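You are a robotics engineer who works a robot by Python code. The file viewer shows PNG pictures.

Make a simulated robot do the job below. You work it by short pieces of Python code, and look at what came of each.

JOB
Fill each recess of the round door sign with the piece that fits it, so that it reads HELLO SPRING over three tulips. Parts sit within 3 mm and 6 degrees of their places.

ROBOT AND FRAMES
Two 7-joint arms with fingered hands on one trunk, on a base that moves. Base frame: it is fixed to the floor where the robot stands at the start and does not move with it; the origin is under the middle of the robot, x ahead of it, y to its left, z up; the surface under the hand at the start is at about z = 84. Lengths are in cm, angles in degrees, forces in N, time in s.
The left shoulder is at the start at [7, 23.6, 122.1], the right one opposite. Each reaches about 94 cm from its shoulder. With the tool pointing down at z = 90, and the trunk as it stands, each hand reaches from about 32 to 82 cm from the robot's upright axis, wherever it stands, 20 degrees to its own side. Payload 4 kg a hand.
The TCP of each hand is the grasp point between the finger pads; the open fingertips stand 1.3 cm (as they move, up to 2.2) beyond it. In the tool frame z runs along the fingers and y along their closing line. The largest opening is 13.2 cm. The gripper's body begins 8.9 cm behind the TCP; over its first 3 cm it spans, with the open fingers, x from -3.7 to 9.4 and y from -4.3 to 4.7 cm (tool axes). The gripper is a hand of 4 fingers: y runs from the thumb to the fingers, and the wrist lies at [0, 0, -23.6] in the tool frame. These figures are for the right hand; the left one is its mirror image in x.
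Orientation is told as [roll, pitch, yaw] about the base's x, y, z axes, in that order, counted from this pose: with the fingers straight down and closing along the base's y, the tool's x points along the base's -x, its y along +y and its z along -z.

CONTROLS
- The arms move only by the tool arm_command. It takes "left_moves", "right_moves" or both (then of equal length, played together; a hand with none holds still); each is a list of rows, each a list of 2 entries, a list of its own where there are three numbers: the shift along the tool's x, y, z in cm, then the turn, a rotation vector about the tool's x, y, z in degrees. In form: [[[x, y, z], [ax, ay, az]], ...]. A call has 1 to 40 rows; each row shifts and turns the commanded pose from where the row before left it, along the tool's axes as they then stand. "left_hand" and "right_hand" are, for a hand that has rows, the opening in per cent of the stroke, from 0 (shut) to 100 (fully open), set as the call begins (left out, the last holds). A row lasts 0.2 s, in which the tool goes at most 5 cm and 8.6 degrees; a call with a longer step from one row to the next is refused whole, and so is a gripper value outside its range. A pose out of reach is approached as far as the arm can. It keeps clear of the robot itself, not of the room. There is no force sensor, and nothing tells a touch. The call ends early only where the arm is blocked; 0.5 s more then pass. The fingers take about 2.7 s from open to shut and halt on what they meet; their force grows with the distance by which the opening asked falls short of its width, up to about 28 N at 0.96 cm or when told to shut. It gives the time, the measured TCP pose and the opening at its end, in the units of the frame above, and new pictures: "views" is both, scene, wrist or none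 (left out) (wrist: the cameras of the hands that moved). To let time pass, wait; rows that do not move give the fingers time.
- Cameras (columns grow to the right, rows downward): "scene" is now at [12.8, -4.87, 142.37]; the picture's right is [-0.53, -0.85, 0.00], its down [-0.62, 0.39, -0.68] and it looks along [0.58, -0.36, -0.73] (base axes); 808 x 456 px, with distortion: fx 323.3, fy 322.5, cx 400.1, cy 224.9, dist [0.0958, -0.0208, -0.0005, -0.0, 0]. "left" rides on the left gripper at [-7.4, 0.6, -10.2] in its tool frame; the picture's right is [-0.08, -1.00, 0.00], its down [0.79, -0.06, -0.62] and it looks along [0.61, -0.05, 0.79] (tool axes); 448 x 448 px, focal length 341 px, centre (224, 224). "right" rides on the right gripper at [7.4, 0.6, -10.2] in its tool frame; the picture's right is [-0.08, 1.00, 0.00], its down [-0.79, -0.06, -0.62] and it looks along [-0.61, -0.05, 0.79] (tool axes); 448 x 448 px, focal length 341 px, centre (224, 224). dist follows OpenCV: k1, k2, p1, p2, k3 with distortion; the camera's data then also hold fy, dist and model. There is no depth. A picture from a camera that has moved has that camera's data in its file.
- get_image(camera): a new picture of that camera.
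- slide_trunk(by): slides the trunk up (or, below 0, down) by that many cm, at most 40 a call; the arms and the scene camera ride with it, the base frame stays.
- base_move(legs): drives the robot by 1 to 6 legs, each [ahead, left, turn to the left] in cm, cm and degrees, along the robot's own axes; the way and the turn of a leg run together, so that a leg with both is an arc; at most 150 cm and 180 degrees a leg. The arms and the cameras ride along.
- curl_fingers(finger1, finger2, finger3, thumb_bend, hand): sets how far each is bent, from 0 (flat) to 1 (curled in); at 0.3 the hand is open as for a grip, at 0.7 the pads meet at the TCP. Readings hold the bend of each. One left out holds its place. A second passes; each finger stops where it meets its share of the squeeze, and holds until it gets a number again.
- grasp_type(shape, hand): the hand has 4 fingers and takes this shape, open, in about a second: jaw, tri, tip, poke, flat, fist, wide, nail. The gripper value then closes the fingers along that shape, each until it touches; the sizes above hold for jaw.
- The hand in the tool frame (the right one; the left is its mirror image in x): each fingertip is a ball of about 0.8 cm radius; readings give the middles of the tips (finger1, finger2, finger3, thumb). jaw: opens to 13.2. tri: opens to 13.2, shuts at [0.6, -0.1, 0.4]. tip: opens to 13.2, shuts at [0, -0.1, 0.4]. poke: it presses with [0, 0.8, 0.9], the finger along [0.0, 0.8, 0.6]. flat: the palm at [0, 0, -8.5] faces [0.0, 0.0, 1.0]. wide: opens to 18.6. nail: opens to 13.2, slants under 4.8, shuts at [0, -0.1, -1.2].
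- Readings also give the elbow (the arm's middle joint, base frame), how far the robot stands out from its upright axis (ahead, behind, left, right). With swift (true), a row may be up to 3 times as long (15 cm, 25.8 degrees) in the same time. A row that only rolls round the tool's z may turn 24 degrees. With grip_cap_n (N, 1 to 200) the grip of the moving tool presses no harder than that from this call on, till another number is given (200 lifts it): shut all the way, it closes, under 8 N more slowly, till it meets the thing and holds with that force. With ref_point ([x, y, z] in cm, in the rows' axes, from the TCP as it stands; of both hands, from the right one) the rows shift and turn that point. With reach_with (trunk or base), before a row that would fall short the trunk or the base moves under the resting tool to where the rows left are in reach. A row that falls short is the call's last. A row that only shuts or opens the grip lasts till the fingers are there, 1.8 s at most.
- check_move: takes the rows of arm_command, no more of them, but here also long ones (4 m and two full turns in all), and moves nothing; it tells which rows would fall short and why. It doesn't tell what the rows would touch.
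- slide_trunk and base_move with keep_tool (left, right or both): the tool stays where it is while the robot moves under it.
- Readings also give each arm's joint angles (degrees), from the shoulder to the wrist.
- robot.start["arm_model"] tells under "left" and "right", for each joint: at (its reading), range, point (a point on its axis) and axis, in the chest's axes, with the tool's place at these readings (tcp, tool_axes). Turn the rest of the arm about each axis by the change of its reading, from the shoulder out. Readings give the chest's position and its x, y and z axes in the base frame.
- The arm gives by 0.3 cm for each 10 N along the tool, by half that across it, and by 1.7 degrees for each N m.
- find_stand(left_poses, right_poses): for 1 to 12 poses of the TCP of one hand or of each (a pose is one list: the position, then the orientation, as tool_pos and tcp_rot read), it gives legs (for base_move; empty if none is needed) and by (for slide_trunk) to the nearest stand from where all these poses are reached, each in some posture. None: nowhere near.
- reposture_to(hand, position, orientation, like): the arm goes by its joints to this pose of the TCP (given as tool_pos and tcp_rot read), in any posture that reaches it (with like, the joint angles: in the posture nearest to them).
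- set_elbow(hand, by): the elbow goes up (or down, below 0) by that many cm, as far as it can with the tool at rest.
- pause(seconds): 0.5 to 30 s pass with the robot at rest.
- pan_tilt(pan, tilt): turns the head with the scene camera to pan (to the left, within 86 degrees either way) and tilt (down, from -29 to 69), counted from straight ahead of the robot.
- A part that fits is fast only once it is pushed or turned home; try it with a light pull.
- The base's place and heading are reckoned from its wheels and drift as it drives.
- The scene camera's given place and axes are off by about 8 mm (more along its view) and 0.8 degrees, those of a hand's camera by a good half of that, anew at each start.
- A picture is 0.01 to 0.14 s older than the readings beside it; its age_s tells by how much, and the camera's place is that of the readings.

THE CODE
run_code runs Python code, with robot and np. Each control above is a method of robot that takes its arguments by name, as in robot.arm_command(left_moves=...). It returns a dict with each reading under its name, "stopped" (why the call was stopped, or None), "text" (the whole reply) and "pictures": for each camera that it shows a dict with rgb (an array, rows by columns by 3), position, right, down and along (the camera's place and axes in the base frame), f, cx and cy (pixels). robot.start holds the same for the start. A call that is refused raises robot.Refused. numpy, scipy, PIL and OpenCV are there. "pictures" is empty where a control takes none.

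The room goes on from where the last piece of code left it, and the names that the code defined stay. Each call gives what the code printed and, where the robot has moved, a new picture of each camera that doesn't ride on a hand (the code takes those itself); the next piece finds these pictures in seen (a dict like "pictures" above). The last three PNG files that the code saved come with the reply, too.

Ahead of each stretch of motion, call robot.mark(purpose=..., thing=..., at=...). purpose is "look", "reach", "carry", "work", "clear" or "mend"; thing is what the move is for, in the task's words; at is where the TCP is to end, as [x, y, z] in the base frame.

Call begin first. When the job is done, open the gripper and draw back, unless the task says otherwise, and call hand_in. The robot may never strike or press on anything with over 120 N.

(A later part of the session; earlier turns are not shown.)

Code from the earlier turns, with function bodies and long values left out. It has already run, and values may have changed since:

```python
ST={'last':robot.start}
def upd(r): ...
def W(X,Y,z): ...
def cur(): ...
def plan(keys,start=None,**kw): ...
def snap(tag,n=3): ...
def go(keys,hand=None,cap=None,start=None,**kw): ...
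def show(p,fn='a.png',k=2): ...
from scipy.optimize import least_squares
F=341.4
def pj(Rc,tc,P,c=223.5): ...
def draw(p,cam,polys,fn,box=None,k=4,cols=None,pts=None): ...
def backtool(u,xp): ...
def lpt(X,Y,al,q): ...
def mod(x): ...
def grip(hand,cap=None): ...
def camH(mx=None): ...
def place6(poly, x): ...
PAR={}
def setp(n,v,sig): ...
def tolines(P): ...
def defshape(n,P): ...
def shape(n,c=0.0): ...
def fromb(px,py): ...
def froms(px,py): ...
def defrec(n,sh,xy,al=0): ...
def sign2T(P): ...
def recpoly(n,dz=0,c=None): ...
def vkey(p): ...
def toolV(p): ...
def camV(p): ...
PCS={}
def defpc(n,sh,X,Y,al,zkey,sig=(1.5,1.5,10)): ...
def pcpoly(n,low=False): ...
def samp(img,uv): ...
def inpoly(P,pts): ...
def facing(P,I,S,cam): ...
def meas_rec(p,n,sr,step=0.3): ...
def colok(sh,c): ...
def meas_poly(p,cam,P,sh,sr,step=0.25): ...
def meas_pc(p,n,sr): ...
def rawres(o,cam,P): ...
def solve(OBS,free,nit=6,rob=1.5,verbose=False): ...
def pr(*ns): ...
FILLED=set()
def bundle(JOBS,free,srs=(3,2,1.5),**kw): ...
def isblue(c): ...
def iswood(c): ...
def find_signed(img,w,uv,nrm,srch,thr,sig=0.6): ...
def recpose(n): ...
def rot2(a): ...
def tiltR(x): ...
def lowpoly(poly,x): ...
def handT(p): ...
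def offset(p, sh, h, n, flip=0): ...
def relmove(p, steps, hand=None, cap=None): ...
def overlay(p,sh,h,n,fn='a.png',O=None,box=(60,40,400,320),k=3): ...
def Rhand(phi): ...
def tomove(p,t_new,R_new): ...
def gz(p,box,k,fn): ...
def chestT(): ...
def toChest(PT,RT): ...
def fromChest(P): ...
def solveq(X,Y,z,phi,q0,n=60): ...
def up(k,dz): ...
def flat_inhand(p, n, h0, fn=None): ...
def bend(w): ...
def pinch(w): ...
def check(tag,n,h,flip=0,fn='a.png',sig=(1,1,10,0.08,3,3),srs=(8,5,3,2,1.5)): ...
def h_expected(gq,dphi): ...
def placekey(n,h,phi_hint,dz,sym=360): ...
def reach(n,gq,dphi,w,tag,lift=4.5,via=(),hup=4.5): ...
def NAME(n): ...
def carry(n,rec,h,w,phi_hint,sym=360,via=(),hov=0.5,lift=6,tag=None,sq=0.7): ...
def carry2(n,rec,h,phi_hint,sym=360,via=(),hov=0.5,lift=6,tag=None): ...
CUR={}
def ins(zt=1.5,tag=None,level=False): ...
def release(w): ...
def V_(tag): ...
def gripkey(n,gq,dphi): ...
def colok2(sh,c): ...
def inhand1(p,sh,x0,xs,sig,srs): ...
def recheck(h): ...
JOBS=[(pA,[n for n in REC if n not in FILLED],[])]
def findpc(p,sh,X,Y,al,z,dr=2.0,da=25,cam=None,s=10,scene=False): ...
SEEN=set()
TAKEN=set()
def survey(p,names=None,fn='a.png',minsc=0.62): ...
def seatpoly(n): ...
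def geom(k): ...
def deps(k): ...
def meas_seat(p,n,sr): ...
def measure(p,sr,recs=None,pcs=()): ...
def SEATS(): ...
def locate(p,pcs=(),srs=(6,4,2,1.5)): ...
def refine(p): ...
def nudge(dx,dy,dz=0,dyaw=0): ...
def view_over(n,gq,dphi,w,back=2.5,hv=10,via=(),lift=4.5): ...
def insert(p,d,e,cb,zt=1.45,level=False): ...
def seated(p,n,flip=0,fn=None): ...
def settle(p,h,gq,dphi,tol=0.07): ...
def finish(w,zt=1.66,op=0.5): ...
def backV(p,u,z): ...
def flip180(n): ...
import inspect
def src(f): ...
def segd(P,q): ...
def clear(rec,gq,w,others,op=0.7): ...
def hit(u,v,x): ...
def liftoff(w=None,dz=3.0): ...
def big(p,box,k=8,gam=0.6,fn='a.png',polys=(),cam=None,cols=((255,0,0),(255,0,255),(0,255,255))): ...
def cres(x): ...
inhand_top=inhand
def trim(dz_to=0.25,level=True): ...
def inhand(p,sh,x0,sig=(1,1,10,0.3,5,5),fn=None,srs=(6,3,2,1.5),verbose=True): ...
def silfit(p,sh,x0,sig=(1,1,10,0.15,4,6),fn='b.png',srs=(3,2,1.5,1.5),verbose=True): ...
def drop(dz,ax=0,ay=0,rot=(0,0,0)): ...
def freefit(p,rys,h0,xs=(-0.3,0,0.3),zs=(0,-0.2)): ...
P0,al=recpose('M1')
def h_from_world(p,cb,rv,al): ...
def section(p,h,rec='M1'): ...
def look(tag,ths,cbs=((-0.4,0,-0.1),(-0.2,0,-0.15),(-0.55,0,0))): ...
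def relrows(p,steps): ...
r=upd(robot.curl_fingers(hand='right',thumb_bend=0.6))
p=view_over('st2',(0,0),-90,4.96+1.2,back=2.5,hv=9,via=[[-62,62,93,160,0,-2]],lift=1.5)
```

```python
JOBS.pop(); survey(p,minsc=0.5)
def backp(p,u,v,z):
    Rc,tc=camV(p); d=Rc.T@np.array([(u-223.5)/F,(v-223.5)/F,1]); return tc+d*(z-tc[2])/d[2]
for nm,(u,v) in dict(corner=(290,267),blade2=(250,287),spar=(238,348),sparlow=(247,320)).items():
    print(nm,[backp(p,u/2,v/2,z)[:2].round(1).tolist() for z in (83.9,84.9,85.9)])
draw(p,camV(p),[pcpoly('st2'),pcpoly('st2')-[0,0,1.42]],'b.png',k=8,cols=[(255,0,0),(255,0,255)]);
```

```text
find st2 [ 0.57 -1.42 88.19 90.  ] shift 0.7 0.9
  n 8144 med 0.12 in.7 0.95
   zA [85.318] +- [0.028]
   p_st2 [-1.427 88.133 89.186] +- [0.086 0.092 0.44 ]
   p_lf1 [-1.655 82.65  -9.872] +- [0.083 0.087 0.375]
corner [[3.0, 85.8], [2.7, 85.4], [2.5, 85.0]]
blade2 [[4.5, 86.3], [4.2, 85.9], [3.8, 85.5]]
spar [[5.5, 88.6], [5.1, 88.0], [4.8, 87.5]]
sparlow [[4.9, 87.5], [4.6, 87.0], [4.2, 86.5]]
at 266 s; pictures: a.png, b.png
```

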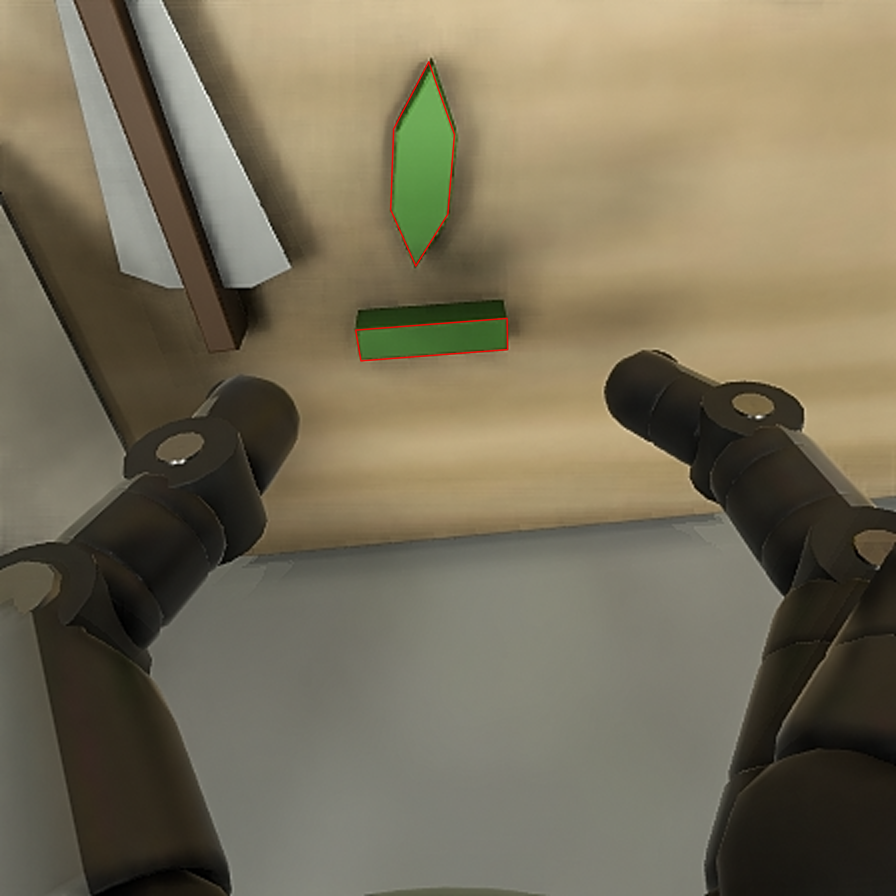

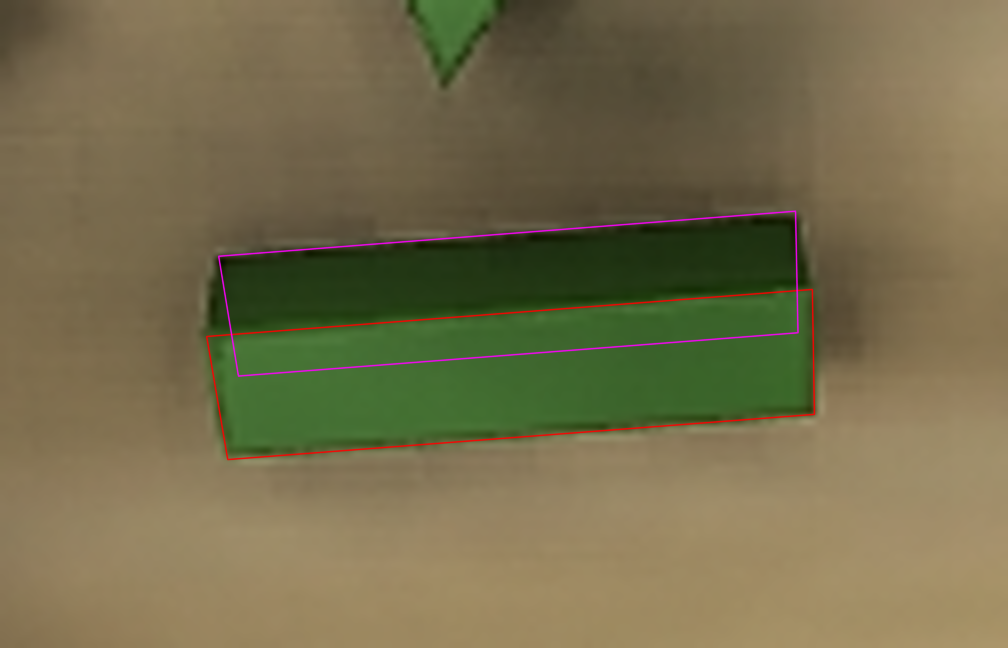

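```python
GZ=0.30
p,h=reach('st2',(0.1,0),-90,4.96+1.2,'st2_b',lift=0,hup=4)
```

```text
t 267.7 stop None T [-1.27, 88.18, 85.88, -0.8, 0.1, -2.0] w 6.06 q [56.4, 64.3, -136.3, 12.4, -23.3, 62.5, 39.7] elbowT [-18.0, 60.0, 123.0] tips [0.08, 3.71, 0.48] [0.0, -3.98, 0.38]
  err [0.19, -0.05, 0.26, 0.01, 0.1, 0.0] 6 rows
  inhand [-0.04  0.13 89.82 -0.33  0.12 -2.  ] +- [0.01 0.03 0.4  0.04 0.41 0.48] n 76 32 med 0.16 low -0.05 scores [92, 91, 92, 92, 92, 12]
  vs expected [-0.07  0.23 -0.18 -0.03  0.12 -0.  ]
at 268 s; pictures: scene, b.png, a.png
```

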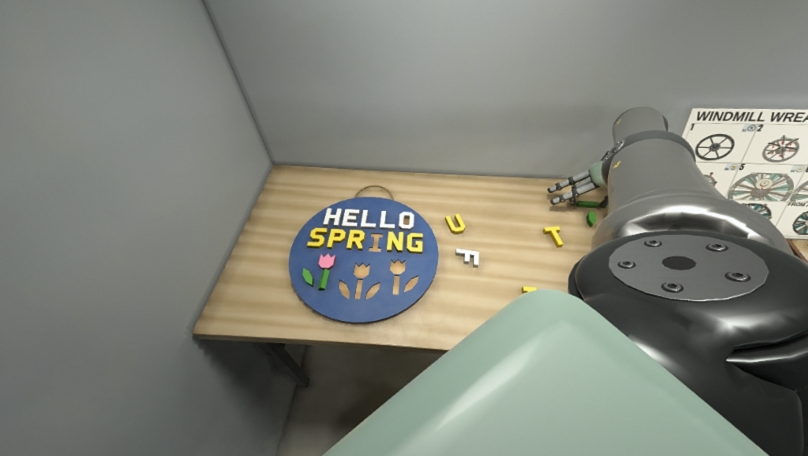

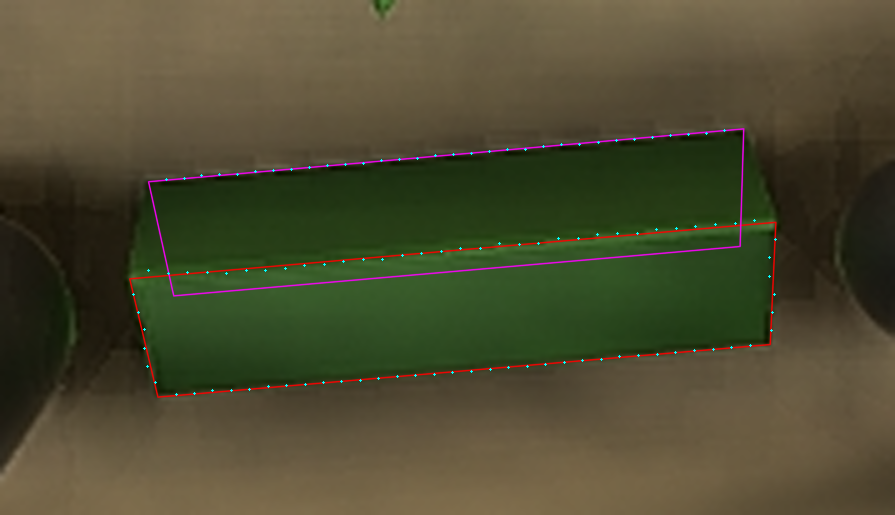

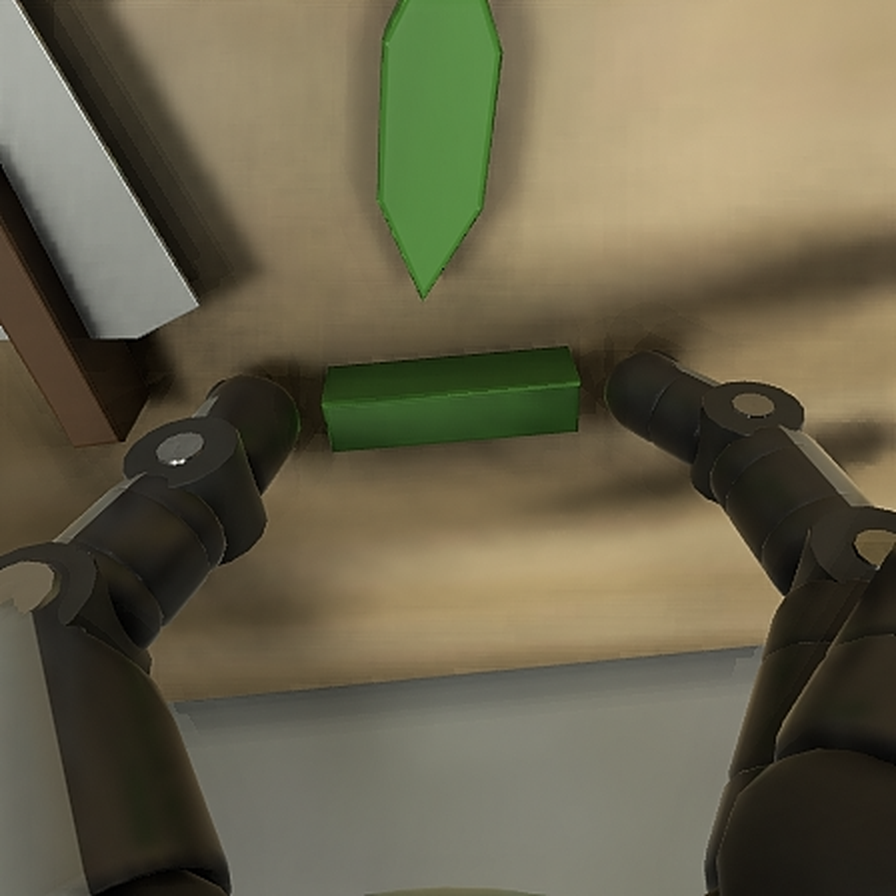

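```python
inhand_sil=inhand
def inhand(p,sh,x0,sig=(1,1,10,0.3,5,5),fn=None,srs=(6,3,2,1.5),verbose=True):
    if sh=='stem' and abs(np.cos(np.radians(x0[2])))>0.7: return inhand_sil(p,sh,x0,sig,fn,srs,verbose)
    return inhand_top(p,sh,x0,sig,fn,srs,verbose)
TAKEN.add('st2'); carry('st2','M2',h,4.96,91,sym=180,hov=0.35,via=[[-15,78,92,15,0,-2]])
```

```text
pinch t 268.9 [0.0, 0.55, 0.0, 0.57] gap 4.66 [0.   3.26 0.65] [-0.06 -3.16  0.4 ]
  inhand [-0.04  0.12 90.57 -0.33  0.26 -2.45] +- [0.02 0.04 1.04 0.05 0.67 1.47] n 70 32 med 0.16 low -0.01 scores [86, 86, 86, 85, 85, 85]
place [-61.56  55.6   87.47  90.84   0.26  -2.45] 180.0
t 274.4 stop None T [-61.37, 55.28, 87.55, 91.2, 0.0, -2.2] w 12.31 q [81.9, 38.4, -107.3, 105.2, -69.3, -9.7, 15.3] elbowT [-36.0, 64.0, 129.0] tips [0.0, 3.26, 0.65] [-0.06, -3.16, 0.4]
  err [0.19, -0.32, 0.08, 0.36, -0.26, 0.25] 22 rows
  n 219 med 0.11 in.7 0.95
   v_st2_d [-0.013  0.04  -0.024  0.01  -0.078  0.03 ] +- [0.007 0.007 0.015 0.088 0.07  0.06 ]
  inhand [-0.1   0.14 90.64 -0.4   2.92 -2.16] +- [0.03 0.04 1.21 0.05 0.86 1.85] n 48 32 med 0.11 low -0.03 scores [80, 80, 78, 79, 80, 78]
  OFFSET [ 0.047 -0.295  0.33 ] rot [-0.15  2.77  0.33] tcp over sign 2.14 idle [0.0, 0.0]
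at 274 s; pictures: scene, b.png, a.png
```

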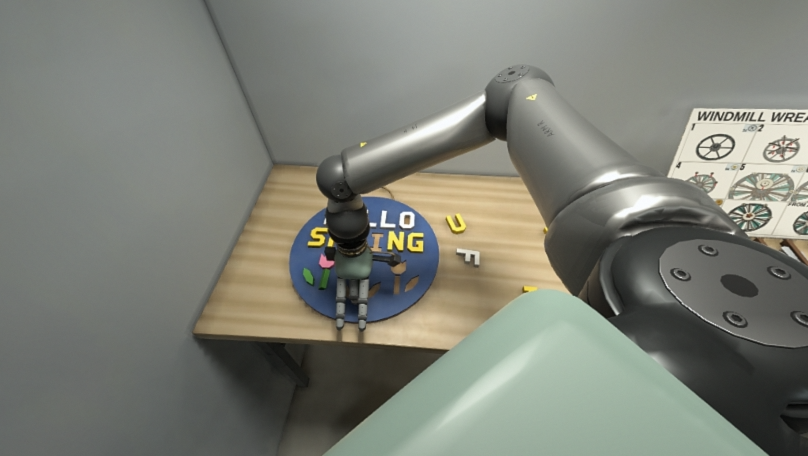

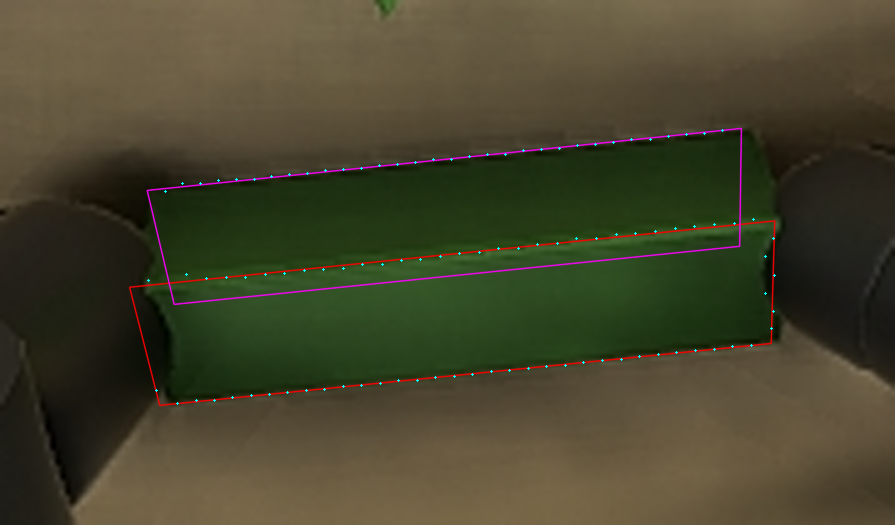

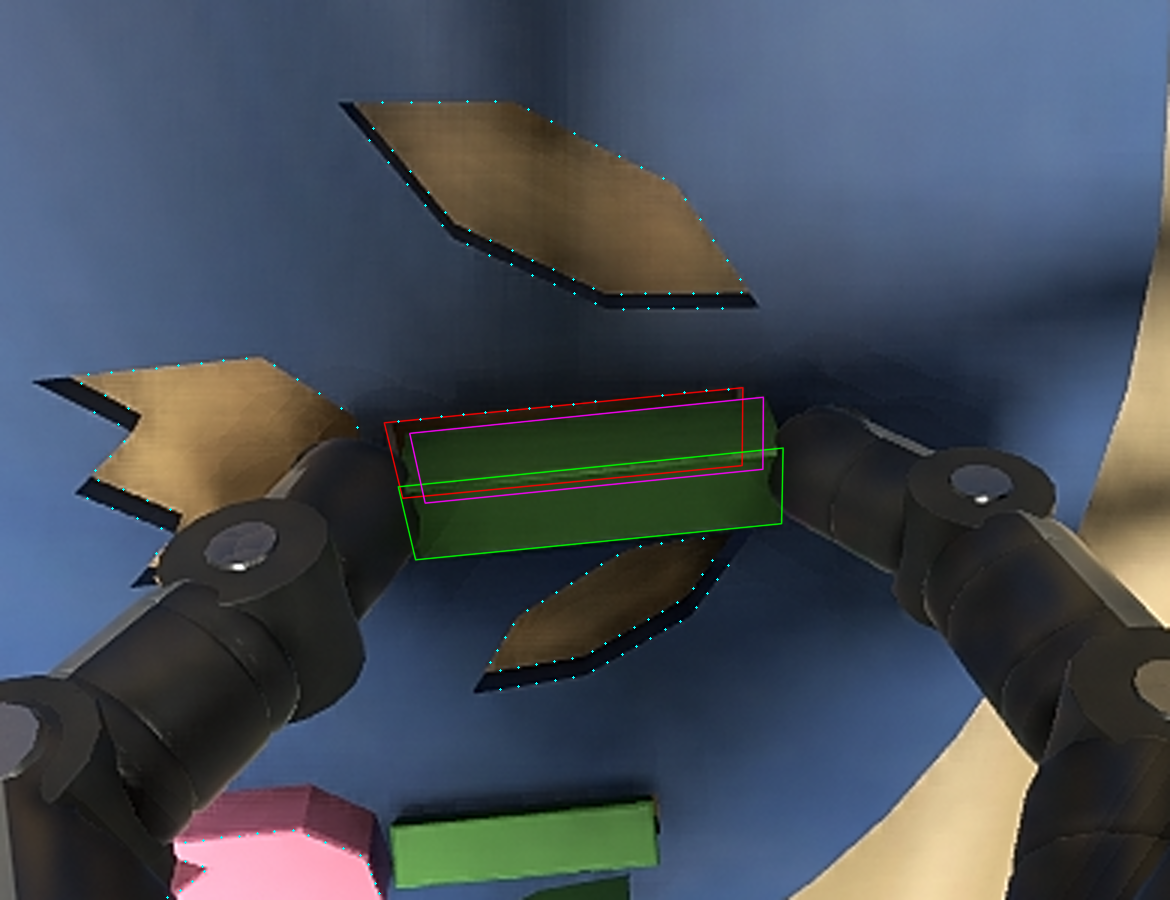

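```python
p=CUR['p']; big(p,(150,160,305,240),k=8,gam=0.5,fn='a.png')
s_=inspect.getsource(silfit); print('>27' in s_)
RT=[23]; exec(s_.replace('>27','>RT[0]').replace("np.arange(2.0,L-1.9,2.0 if L<40 else 3.0)","np.arange(1.5,L-1.4,1.5 if L<40 else 3.0)"))
for rt in (21,23,25):
    RT[0]=rt; h2=silfit(p,'stem',CUR['h'],sig=(1,1,10,0.08,3,2),srs=(4,3,2,1.5)); recheck(h2)
```

```text
True
  silfit [-0.16  0.22 89.97 -0.5   1.85 -3.24] +- [0.02 0.04 0.77 0.04 0.88 1.15] n 105 of 173 med 0.12 inner -0.25
  OFFSET [-0.006 -0.338  0.232] rot [ 0.94  1.73 -0.31]
  silfit [-0.16  0.23 89.98 -0.51  1.68 -3.25] +- [0.02 0.04 0.86 0.04 0.92 1.28] n 97 of 173 med 0.12 inner -0.32
  OFFSET [-0.01  -0.338  0.221] rot [ 0.95  1.55 -0.31]
  silfit [-0.16  0.21 90.16 -0.49  1.91 -2.98] +- [0.03 0.04 0.91 0.05 0.95 1.37] n 89 of 173 med 0.1 inner -0.22
  OFFSET [-0.001 -0.335  0.24 ] rot [ 0.68  1.78 -0.13]
at 274 s; pictures: a.png, b.png
```

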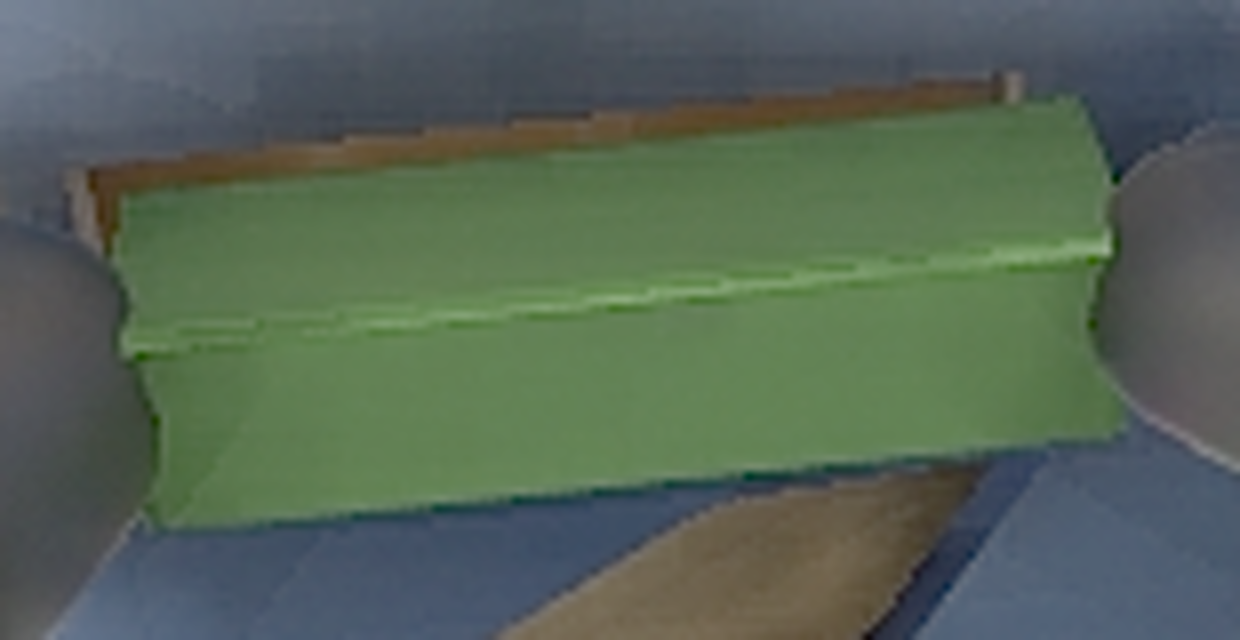

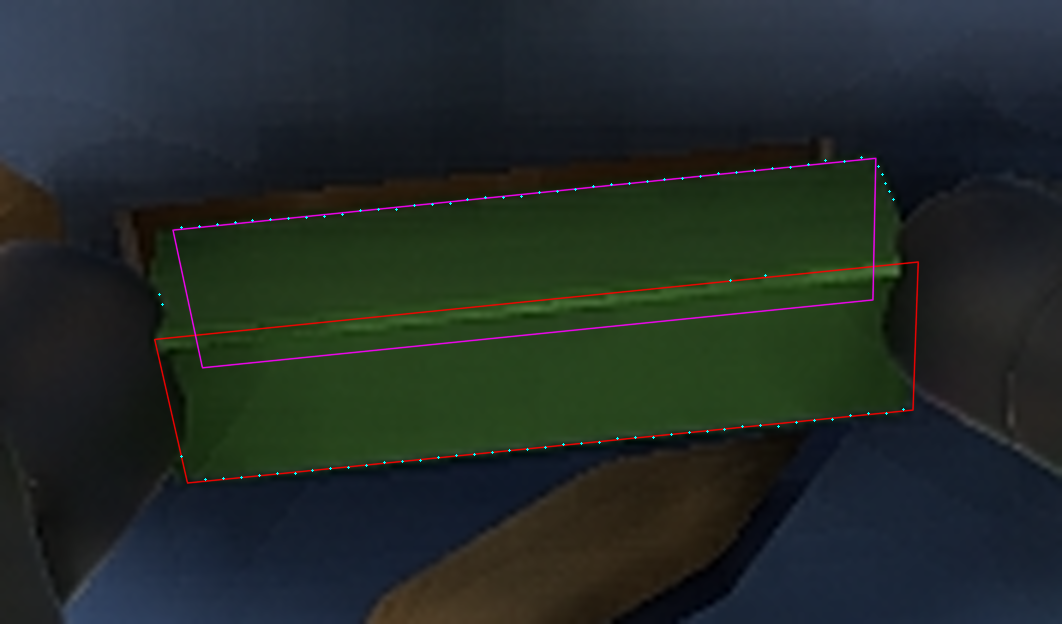

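```python
def cornerfit(p,h0,pts,box,k=8,sig=(1,1,10,0.1,3,2)):
    cam=camH(PAR['mx']); poly=shape('stem'); obs=(np.array(pts,float)+0.5)/k+box[:2]-0.5; h0=np.array(h0,float)
    V=lambda x: pj(*cam,np.r_[place6(poly,x),lowpoly(poly,x)]); idx=np.linalg.norm(V(h0)[None]-obs[:,None],axis=2).argmin(1)
    s=least_squares(lambda x:np.r_[(V(x)[idx]-obs).ravel()/0.35,(x-h0)/sig],h0); print(idx,s.x.round(2),(V(s.x)[idx]-obs).round(1).tolist()); return s.x
h2=cornerfit(p,[-0.1,0.14,90.6,-0.36,2,-2.3],[(121,194),(1078,96),(150,530),(1123,432)],np.array([150,160])); recheck(h2)
```

```text
[4 7 1 2] [-0.12  0.11 89.88 -0.36  1.92 -3.48] [[0.6, -0.3], [-0.5, -0.2], [-0.4, 0.4], [0.3, 0.2]]
  OFFSET [ 0.102 -0.281  0.369] rot [ 1.17  1.81 -0.41]
at 274 s; pictures: none, as the robot has not moved
```

```python
C=CUR; C['h']=np.array([-0.11,0.15,90.2,-0.41,2.0,-2.6]); recheck(C['h']); print(handT(p)[1]-ST['cmd'][:3])
relmove(C['p'],[([0.0,0.26,-0.1],[0,0,0],C['cb'])])
p,h,d,e,cb=check('st2_t',C['rec'],C['h'],C['flip'],sig=(0.03,0.03,1,0.03,1,1)); CUR.update(p=p,h=h,d=d,e=e,cb=cb); print(handT(p)[1]-ST['cmd'][:3]); big(p,(150,160,305,240),k=8,gam=0.5,fn='b.png')
```

```text
OFFSET [ 0.057 -0.295  0.315] rot [ 0.3   1.86 -0.09]
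[ 0.13331323 -0.23363545  0.03914355]
t 275.0 stop None T [-61.31, 55.66, 87.42, 91.2, 0.0, -2.2] w 12.31 q [81.9, 38.5, -107.3, 104.6, -69.2, -9.5, 14.7] elbowT [-36.0, 64.0, 129.0] tips [0.0, 3.26, 0.65] [-0.06, -3.16, 0.4]
  err [0.25, -0.2, 0.05, 0.36, -0.26, 0.25]
  n 208 med 0.13 in.7 0.97
   v_st2_t [-0.07   0.019  0.004 -0.011 -0.064  0.002] +- [0.007 0.007 0.014 0.09  0.07  0.061]
  inhand [-0.11  0.15 90.29 -0.42  2.83 -2.71] +- [0.02 0.02 0.53 0.02 0.61 0.78] n 49 32 med 0.1 low -0.1 scores [77, 77, 77, 77, 77, 77]
  OFFSET [0.006 0.092 0.217] rot [ 0.37  2.68 -0.06] tcp over sign 2.05 idle [0.0, 0.0]
[ 0.1054358  -0.11137286  0.04894245]
at 275 s; pictures: scene, a.png, b.png
```

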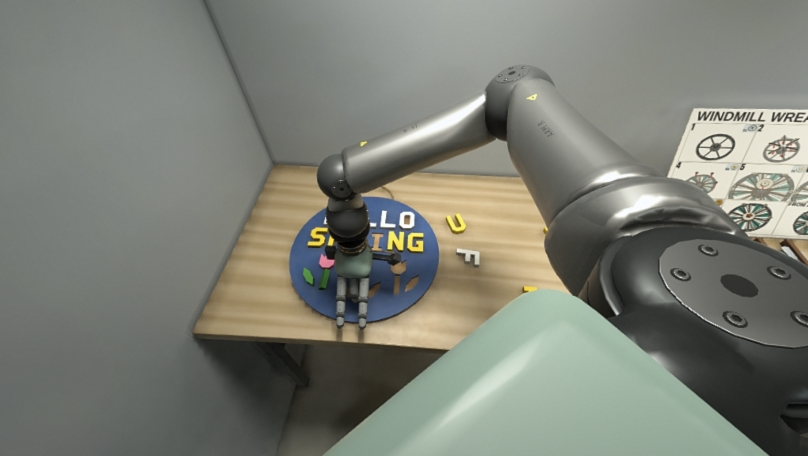

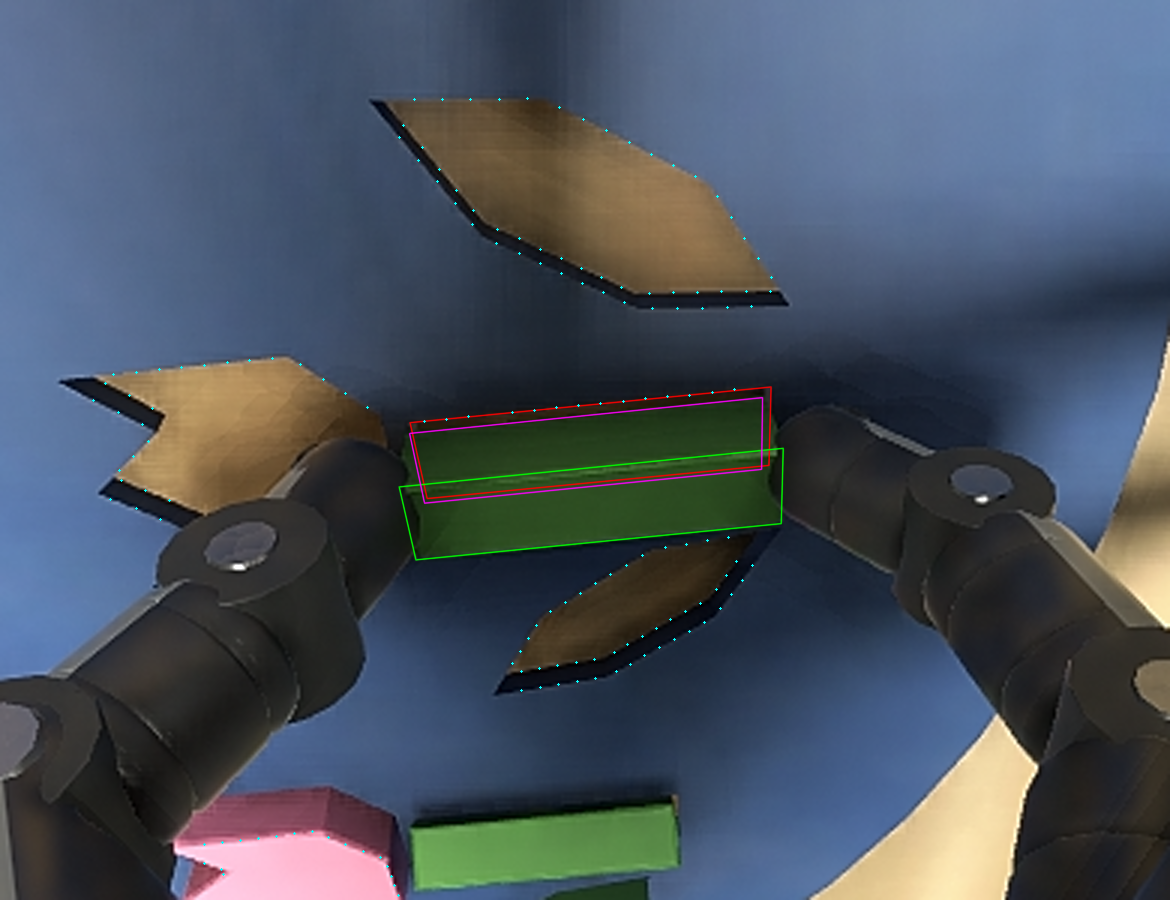

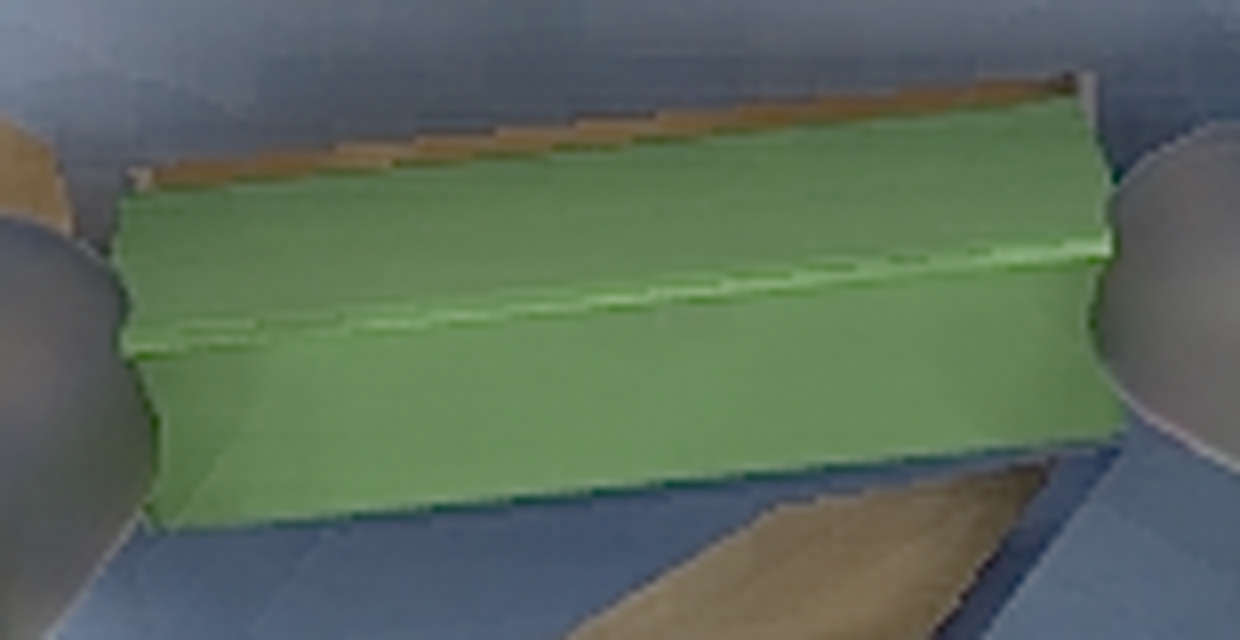

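```python
C=CUR; t0=handT(C['p'])[1]
relmove(C['p'],[([0,-0.08,-0.08],[0,0,0],None),([0,-0.08,-0.3],[0,0,0],None),([0,-0.08,-0.5],[0,0,0],None)])
p,h,d,e,cb=check('st2_e',C['rec'],C['h'],C['flip'],sig=(0.05,0.05,1,0.05,2,1)); CUR.update(p=p,h=h,d=d,e=e,cb=cb); print('moved',handT(p)[1]-t0); big(p,(150,160,305,240),k=8,gam=0.5,fn='b.png')
```

```text
t 275.9 stop None T [-61.44, 55.66, 87.08, 91.2, 0.0, -2.2] w 12.31 q [81.3, 38.3, -107.4, 104.3, -68.8, -9.9, 14.5] elbowT [-36.0, 64.0, 129.0] tips [0.04, 3.11, 0.71] [-0.06, -3.16, 0.4]
  err [0.11, -0.12, 0.21, 0.36, -0.26, 0.25]
  n 204 med 0.15 in.7 0.95
   v_st2_e [ 0.02  -0.023 -0.028 -0.006 -0.088  0.035] +- [0.008 0.007 0.015 0.086 0.07  0.062]
  inhand [-0.13  0.2  90.29 -0.47  7.37 -2.81] +- [0.02 0.03 0.51 0.03 0.63 0.83] n 72 32 med 0.29 low -0.31 scores [70, 70, 69, 70, 70, 68]
  OFFSET [-0.135 -0.069 -0.272] rot [ 0.4   7.24 -0.11] tcp over sign 1.61 idle [0.0, 0.0]
moved [ 0.01694026 -0.13962545 -0.445248  ]
at 276 s; pictures: scene, a.png, b.png
```

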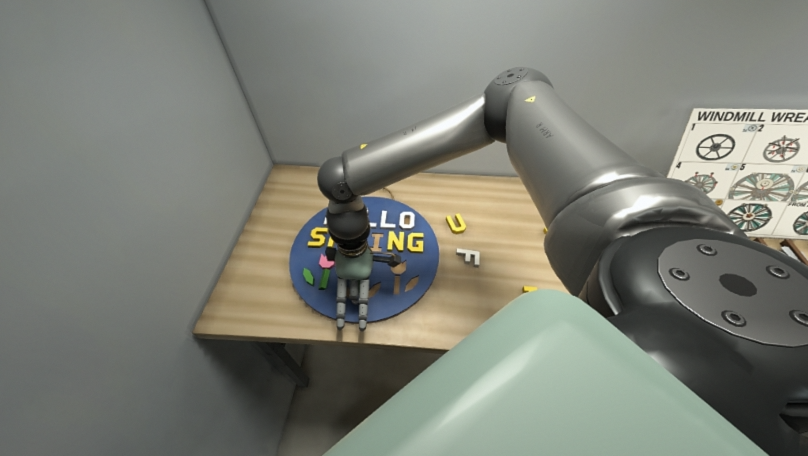

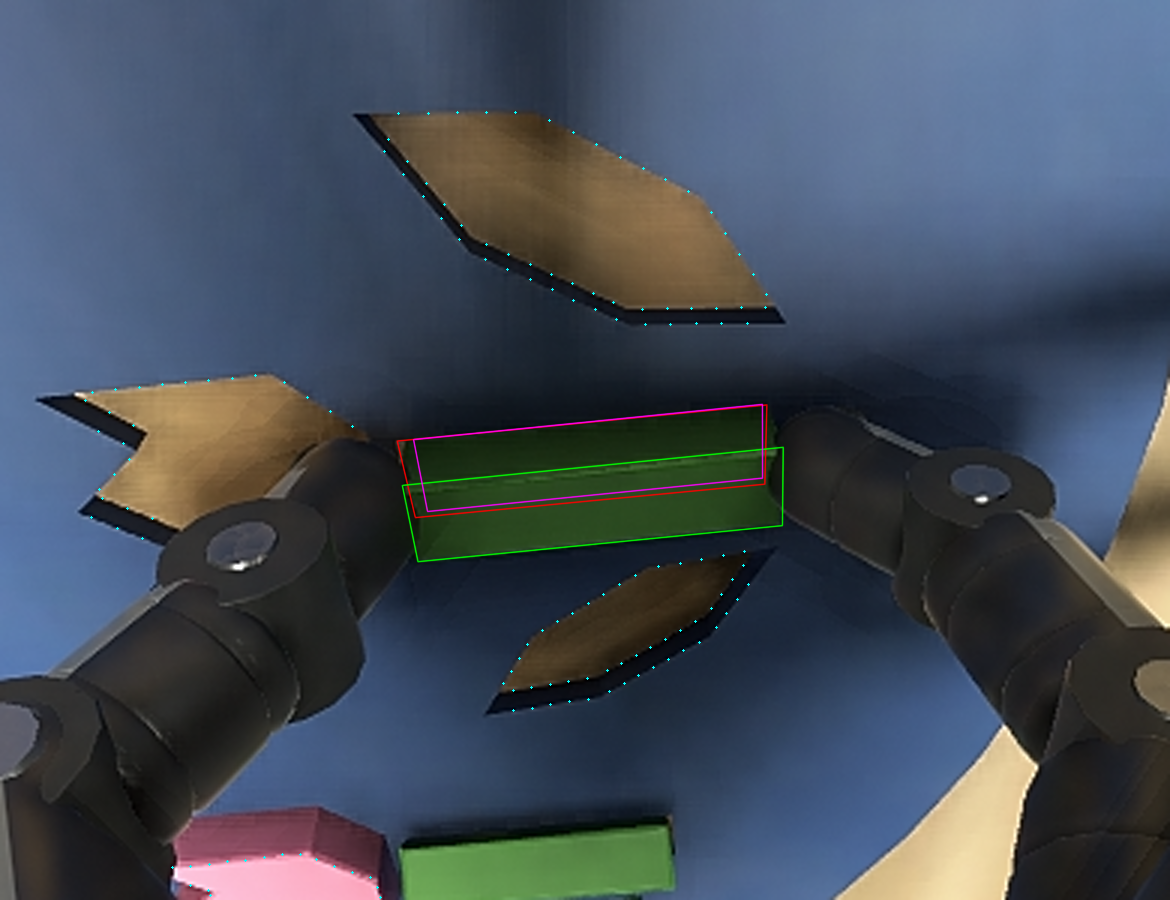

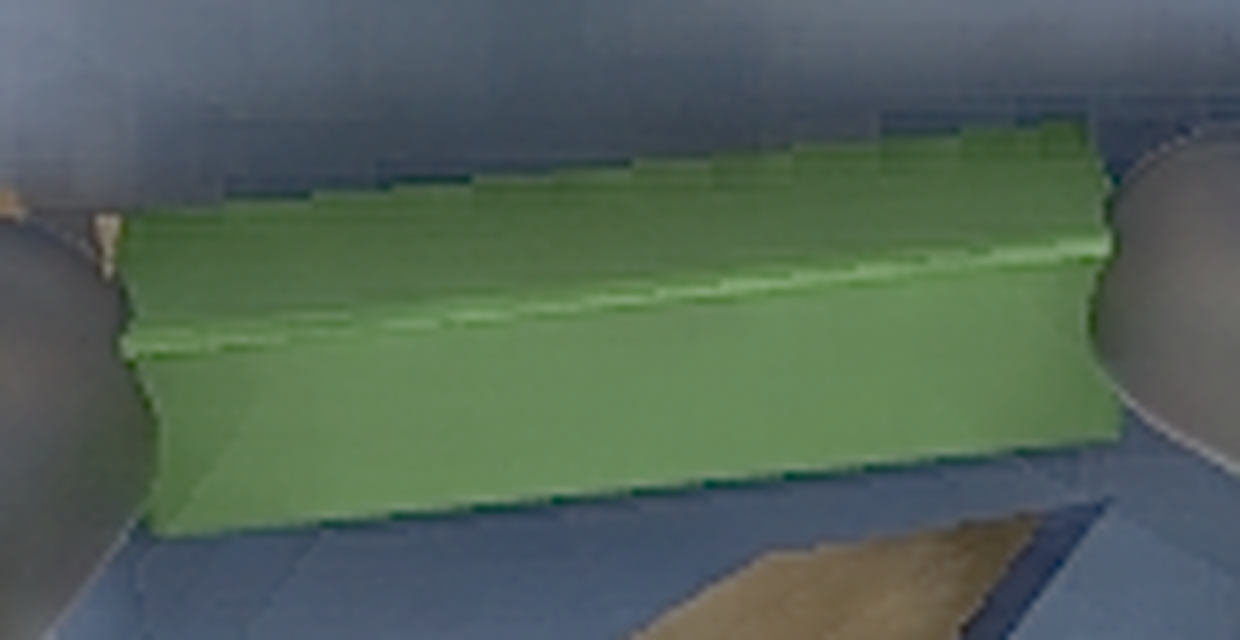

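```python
ok=release(4.96+0.8)
if ok: refine(CUR['pf'])
```

```text
pinch t 277.2 [0.0, 0.52, 0.0, 0.51] gap 5.93 [0.01 3.75 0.53] [ 0.   -3.94  0.35]
  n 209 med 0.13 in.7 0.96
   v_st2_f120 [ 0.017 -0.015 -0.043 -0.    -0.088  0.03 ] +- [0.006 0.006 0.012 0.085 0.065 0.061]
  hand moved [ 0.036 -0.026 -0.035]
  seated M2 dX,dY,dal,dz,rx,ry [ 0.02 -0.   -0.86 -0.02  0.79  2.32] +- [0.03 0.02 1.23 0.05 1.76 1.12] n 74 of 76 med 0.13
  NOT SEATED
at 277 s; pictures: scene, b.png, a.png
```

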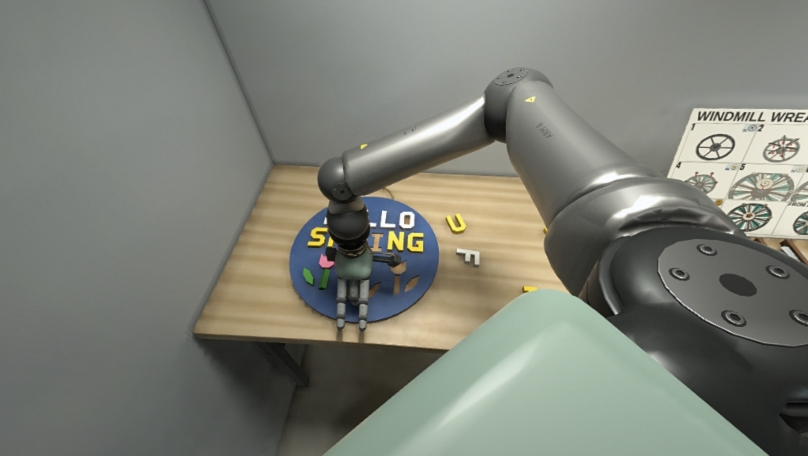

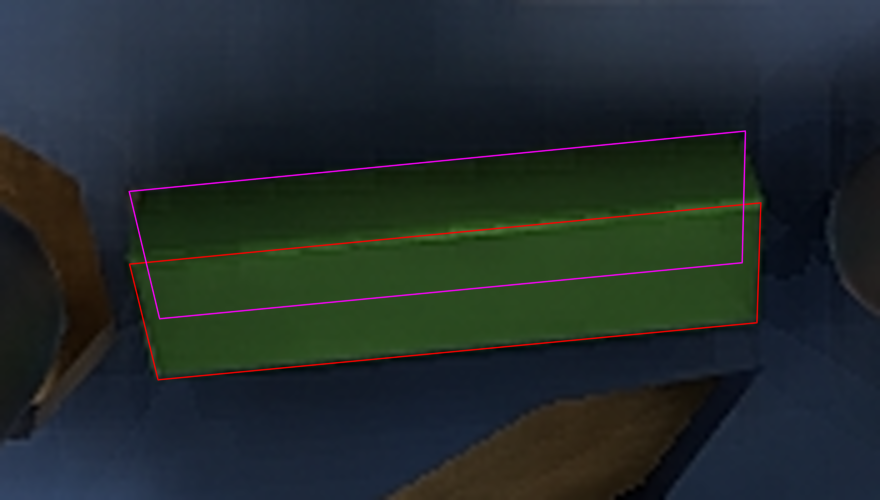

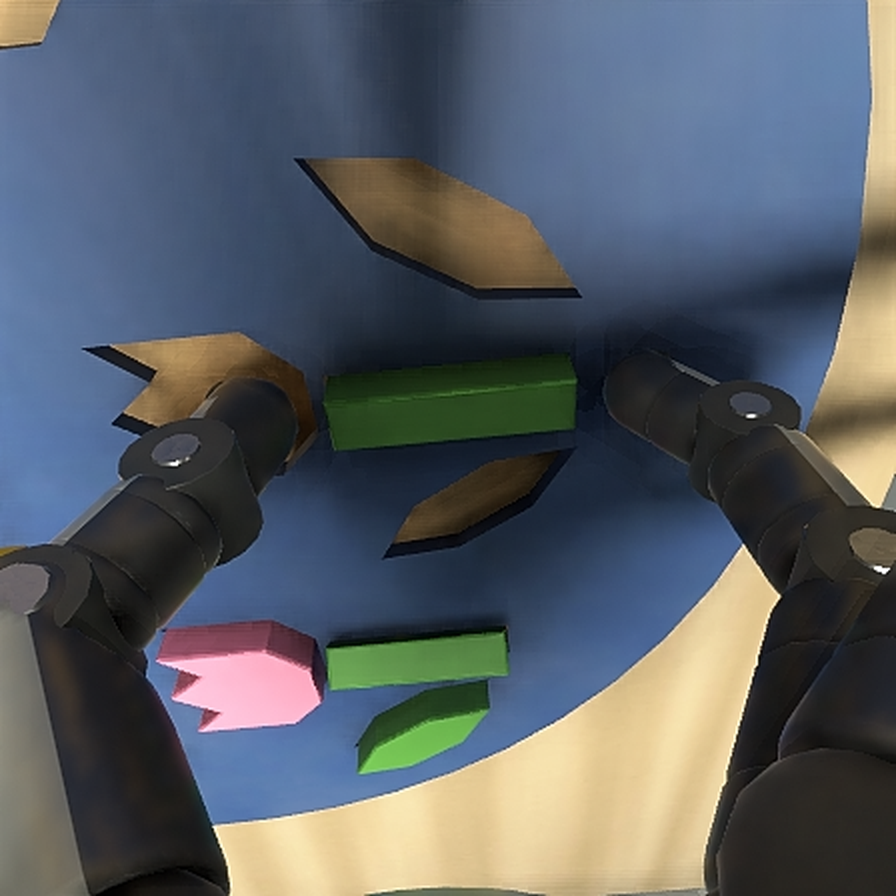

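```python
FILLED.add('M2'); refine(CUR['pf'])
Pt,alt=recpose('T1'); PAR['zS']=np.array([Pt[2]+PAR['prot'][0]]); PCS['tu1']=('tulip','zS'); PAR['p_tu1'][:]=[Pt[0]-0.04,Pt[1]-0.02,alt+0.3]; SEEN.discard('tu1'); GZ=0.46
print(PAR['zS'],gripkey('tu1',(0,0.2),0))
NAME('tu1')
liftoff(None,2.5)
k=gripkey('tu1',(0,0.3),0); k[0]-=0.06; c=ST['cmd'].copy(); robot.mark(purpose='mend',thing=NAME('tu1'),at=W(*k[:3]).tolist())
keys=[up(c,1.5)+[-2,1.5,0,-20,0,0],up(k,3.5),k]
print(robot.check_move(right_moves=plan(keys,start=c,blend=2.5,amax=1.2)[0])['text'])
go(keys,hand=(3.57+1.1)/13.2*100,start=c,blend=2.5,amax=1.2)
p=snap('tu1_g'); he=h_expected((0,0.3),0); h=flat_inhand(p,'tu1',he,'b.png'); print((h-he).round(2)); show(p)
```

```text
n 8401 med 0.12 in.7 0.95
[86.36139793] [-70.71741535  62.15128586  86.82139793   1.70853779   0.          -2.        ]
t 278.3 stop None T [-61.43, 55.54, 89.4, 91.2, 0.1, -2.2] w 13.16 q [83.7, 38.9, -106.9, 106.4, -70.7, -8.3, 16.3] elbowT [-36.0, 64.0, 130.0] tips [0.01, 3.75, 0.53] [0.0, -3.94, 0.35]
  err [0.12, -0.24, 0.03, 0.36, -0.16, 0.25] 3 rows
every row is in reach
right fingertips at the last pose, as now bent (base frame): [[100.4, -0.8, 88.6], [96.6, -6.6, 86.5], [103.2, -4.5, 88.6], [90.4, -11.4, 86.5]]
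t 281.8 stop None T [-70.71, 62.03, 86.97, 1.9, -0.0, -1.8] w 4.62 q [79.1, 27.1, -100.8, 79.9, -70.9, -7.0, 91.5] elbowT [-43.0, 62.0, 127.0] tips [0.02, 3.03, 0.52] [-0.02, -3.24, 0.29]
  err [0.07, -0.22, 0.15, 0.19, -0.0, 0.2] 16 rows
  inhand [ 0.   -0.11 -0.22 -0.6  -0.11 -1.69] +- [0.01 0.02 0.3  0.03 0.4  0.44] n 91 7 med 0.23 low -0.4 scores [69, 69, 69, 69, 69, 69]
[-0.03  0.19 -0.22 -0.14 -0.11  0.31]
at 282 s; pictures: scene, b.png, a.png
```

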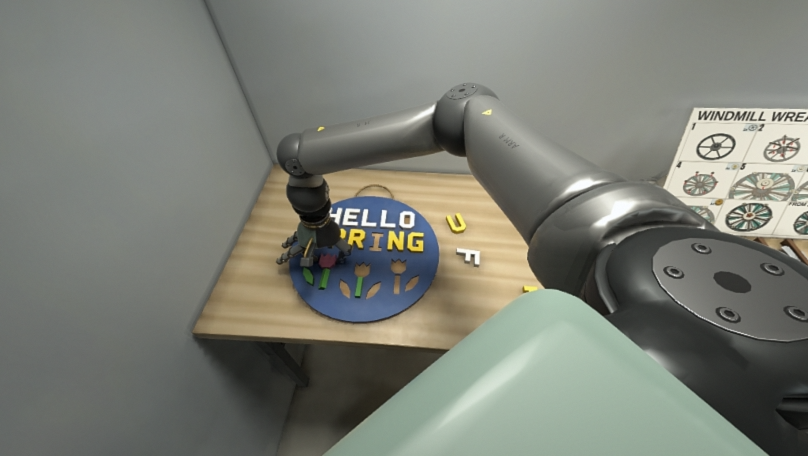

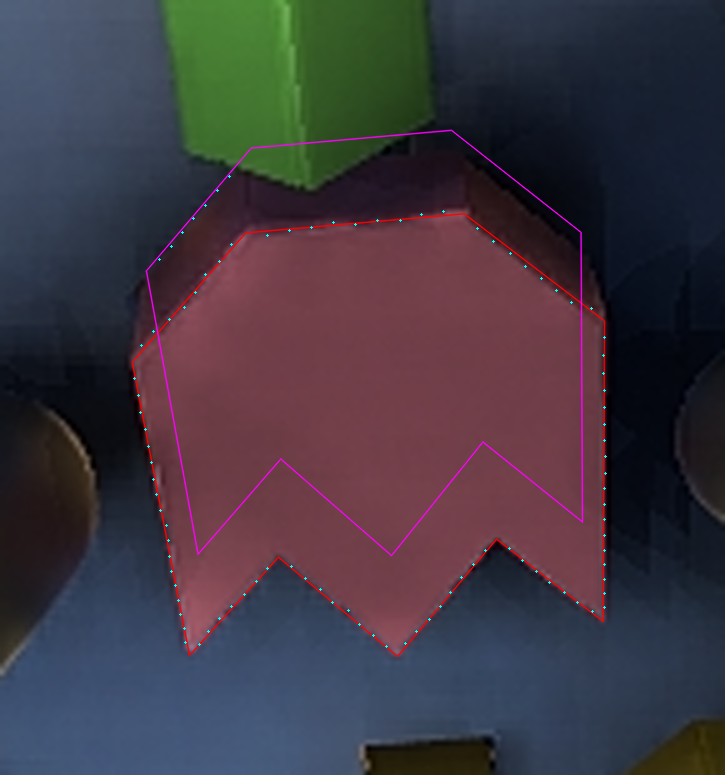

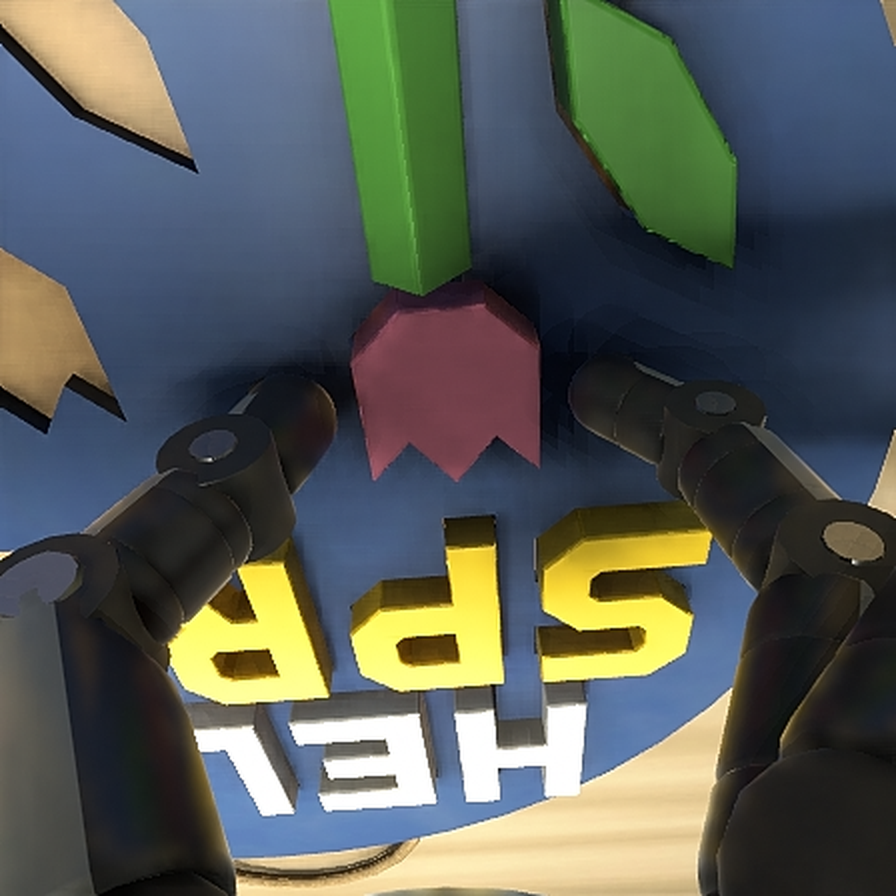

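```python
relmove(p,[([0,0,-0.08],[0,0,0],None)])
pinch(3.57-0.7); p=snap('tu1_h'); h[3]+=0.08; h=inhand(p,'tulip',h,sig=(1,1,10,0.1,2,2),fn='b.png',srs=(10,6,3,2,1.5))
FILLED.discard('T1')
k,flip=placekey('T2',h,1,0.4); robot.mark(purpose='carry',thing=NAME('tu1'),at=W(*k[:3]).tolist()); c=ST['cmd'].copy()
go([up(c,3.5),up(k,2.7),k],start=c,blend=1.5,amax=0.8)
p,h,d,e,cb=check('tu1_i','T2',h,flip); CUR.update(n='tu1',rec='T2',flip=flip,p=p,h=h,d=d,e=e,cb=cb)
```

```text
t 282.1 stop None T [-70.73, 62.03, 86.96, 1.8, -0.1, -1.8] w 4.63 q [79.1, 27.0, -100.8, 79.8, -71.0, -7.0, 91.5] elbowT [-43.0, 62.0, 127.0] tips [0.02, 3.03, 0.52] [-0.03, -3.35, 0.35]
  err [0.05, -0.22, 0.22, 0.09, -0.1, 0.2]
pinch t 283.4 [0.0, 0.61, 0.0, 0.62] gap 3.02 [0.01 2.23 0.53] [ 0.04 -2.55  0.43]
  inhand [ 0.01 -0.1   0.28 -0.67  0.13  0.32] +- [0.01 0.03 0.37 0.04 0.65 0.82] n 78 9 med 0.23 low -0.49 scores [56, 56, 56, 56, 56, 56]
t 285.5 stop None T [-61.49, 60.39, 87.92, 1.3, 0.0, 0.4] w 11.2 q [81.3, 39.5, -104.8, 98.6, -71.1, -9.6, 97.9] elbowT [-35.0, 64.0, 129.0] tips [0.01, 2.23, 0.53] [-0.03, -1.98, 0.27]
  err [0.33, -0.31, 0.06, 0.17, -0.13, 0.08] 9 rows
  n 595 med 0.12 in.7 0.95
   v_tu1_i [-0.041  0.009  0.005 -0.026  0.033  0.031] +- [0.004 0.005 0.006 0.033 0.041 0.019]
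numpy/_core/fromnumeric.py:3860: RuntimeWarning: Mean of empty slice.
  return _methods._mean(a, axis=axis, dtype=dtype,
numpy/_core/_methods.py:144: RuntimeWarning: invalid value encountered in scalar divide
  ret = ret.dtype.type(ret / rcount)
  inhand [ 0.01 -0.17  0.22 -0.67  0.13  0.32] +- [1.   0.1  9.97 0.08 3.   3.  ] n 0 1 med nan low 0.0 scores [1, 1, 1, 1, 1, 1]
  OFFSET [ 0.202 -0.311  0.469] rot [0.08 0.01 0.17] tcp over sign 2.56 idle [0.0, 0.0]
at 286 s; pictures: scene, b.png, a.png
```

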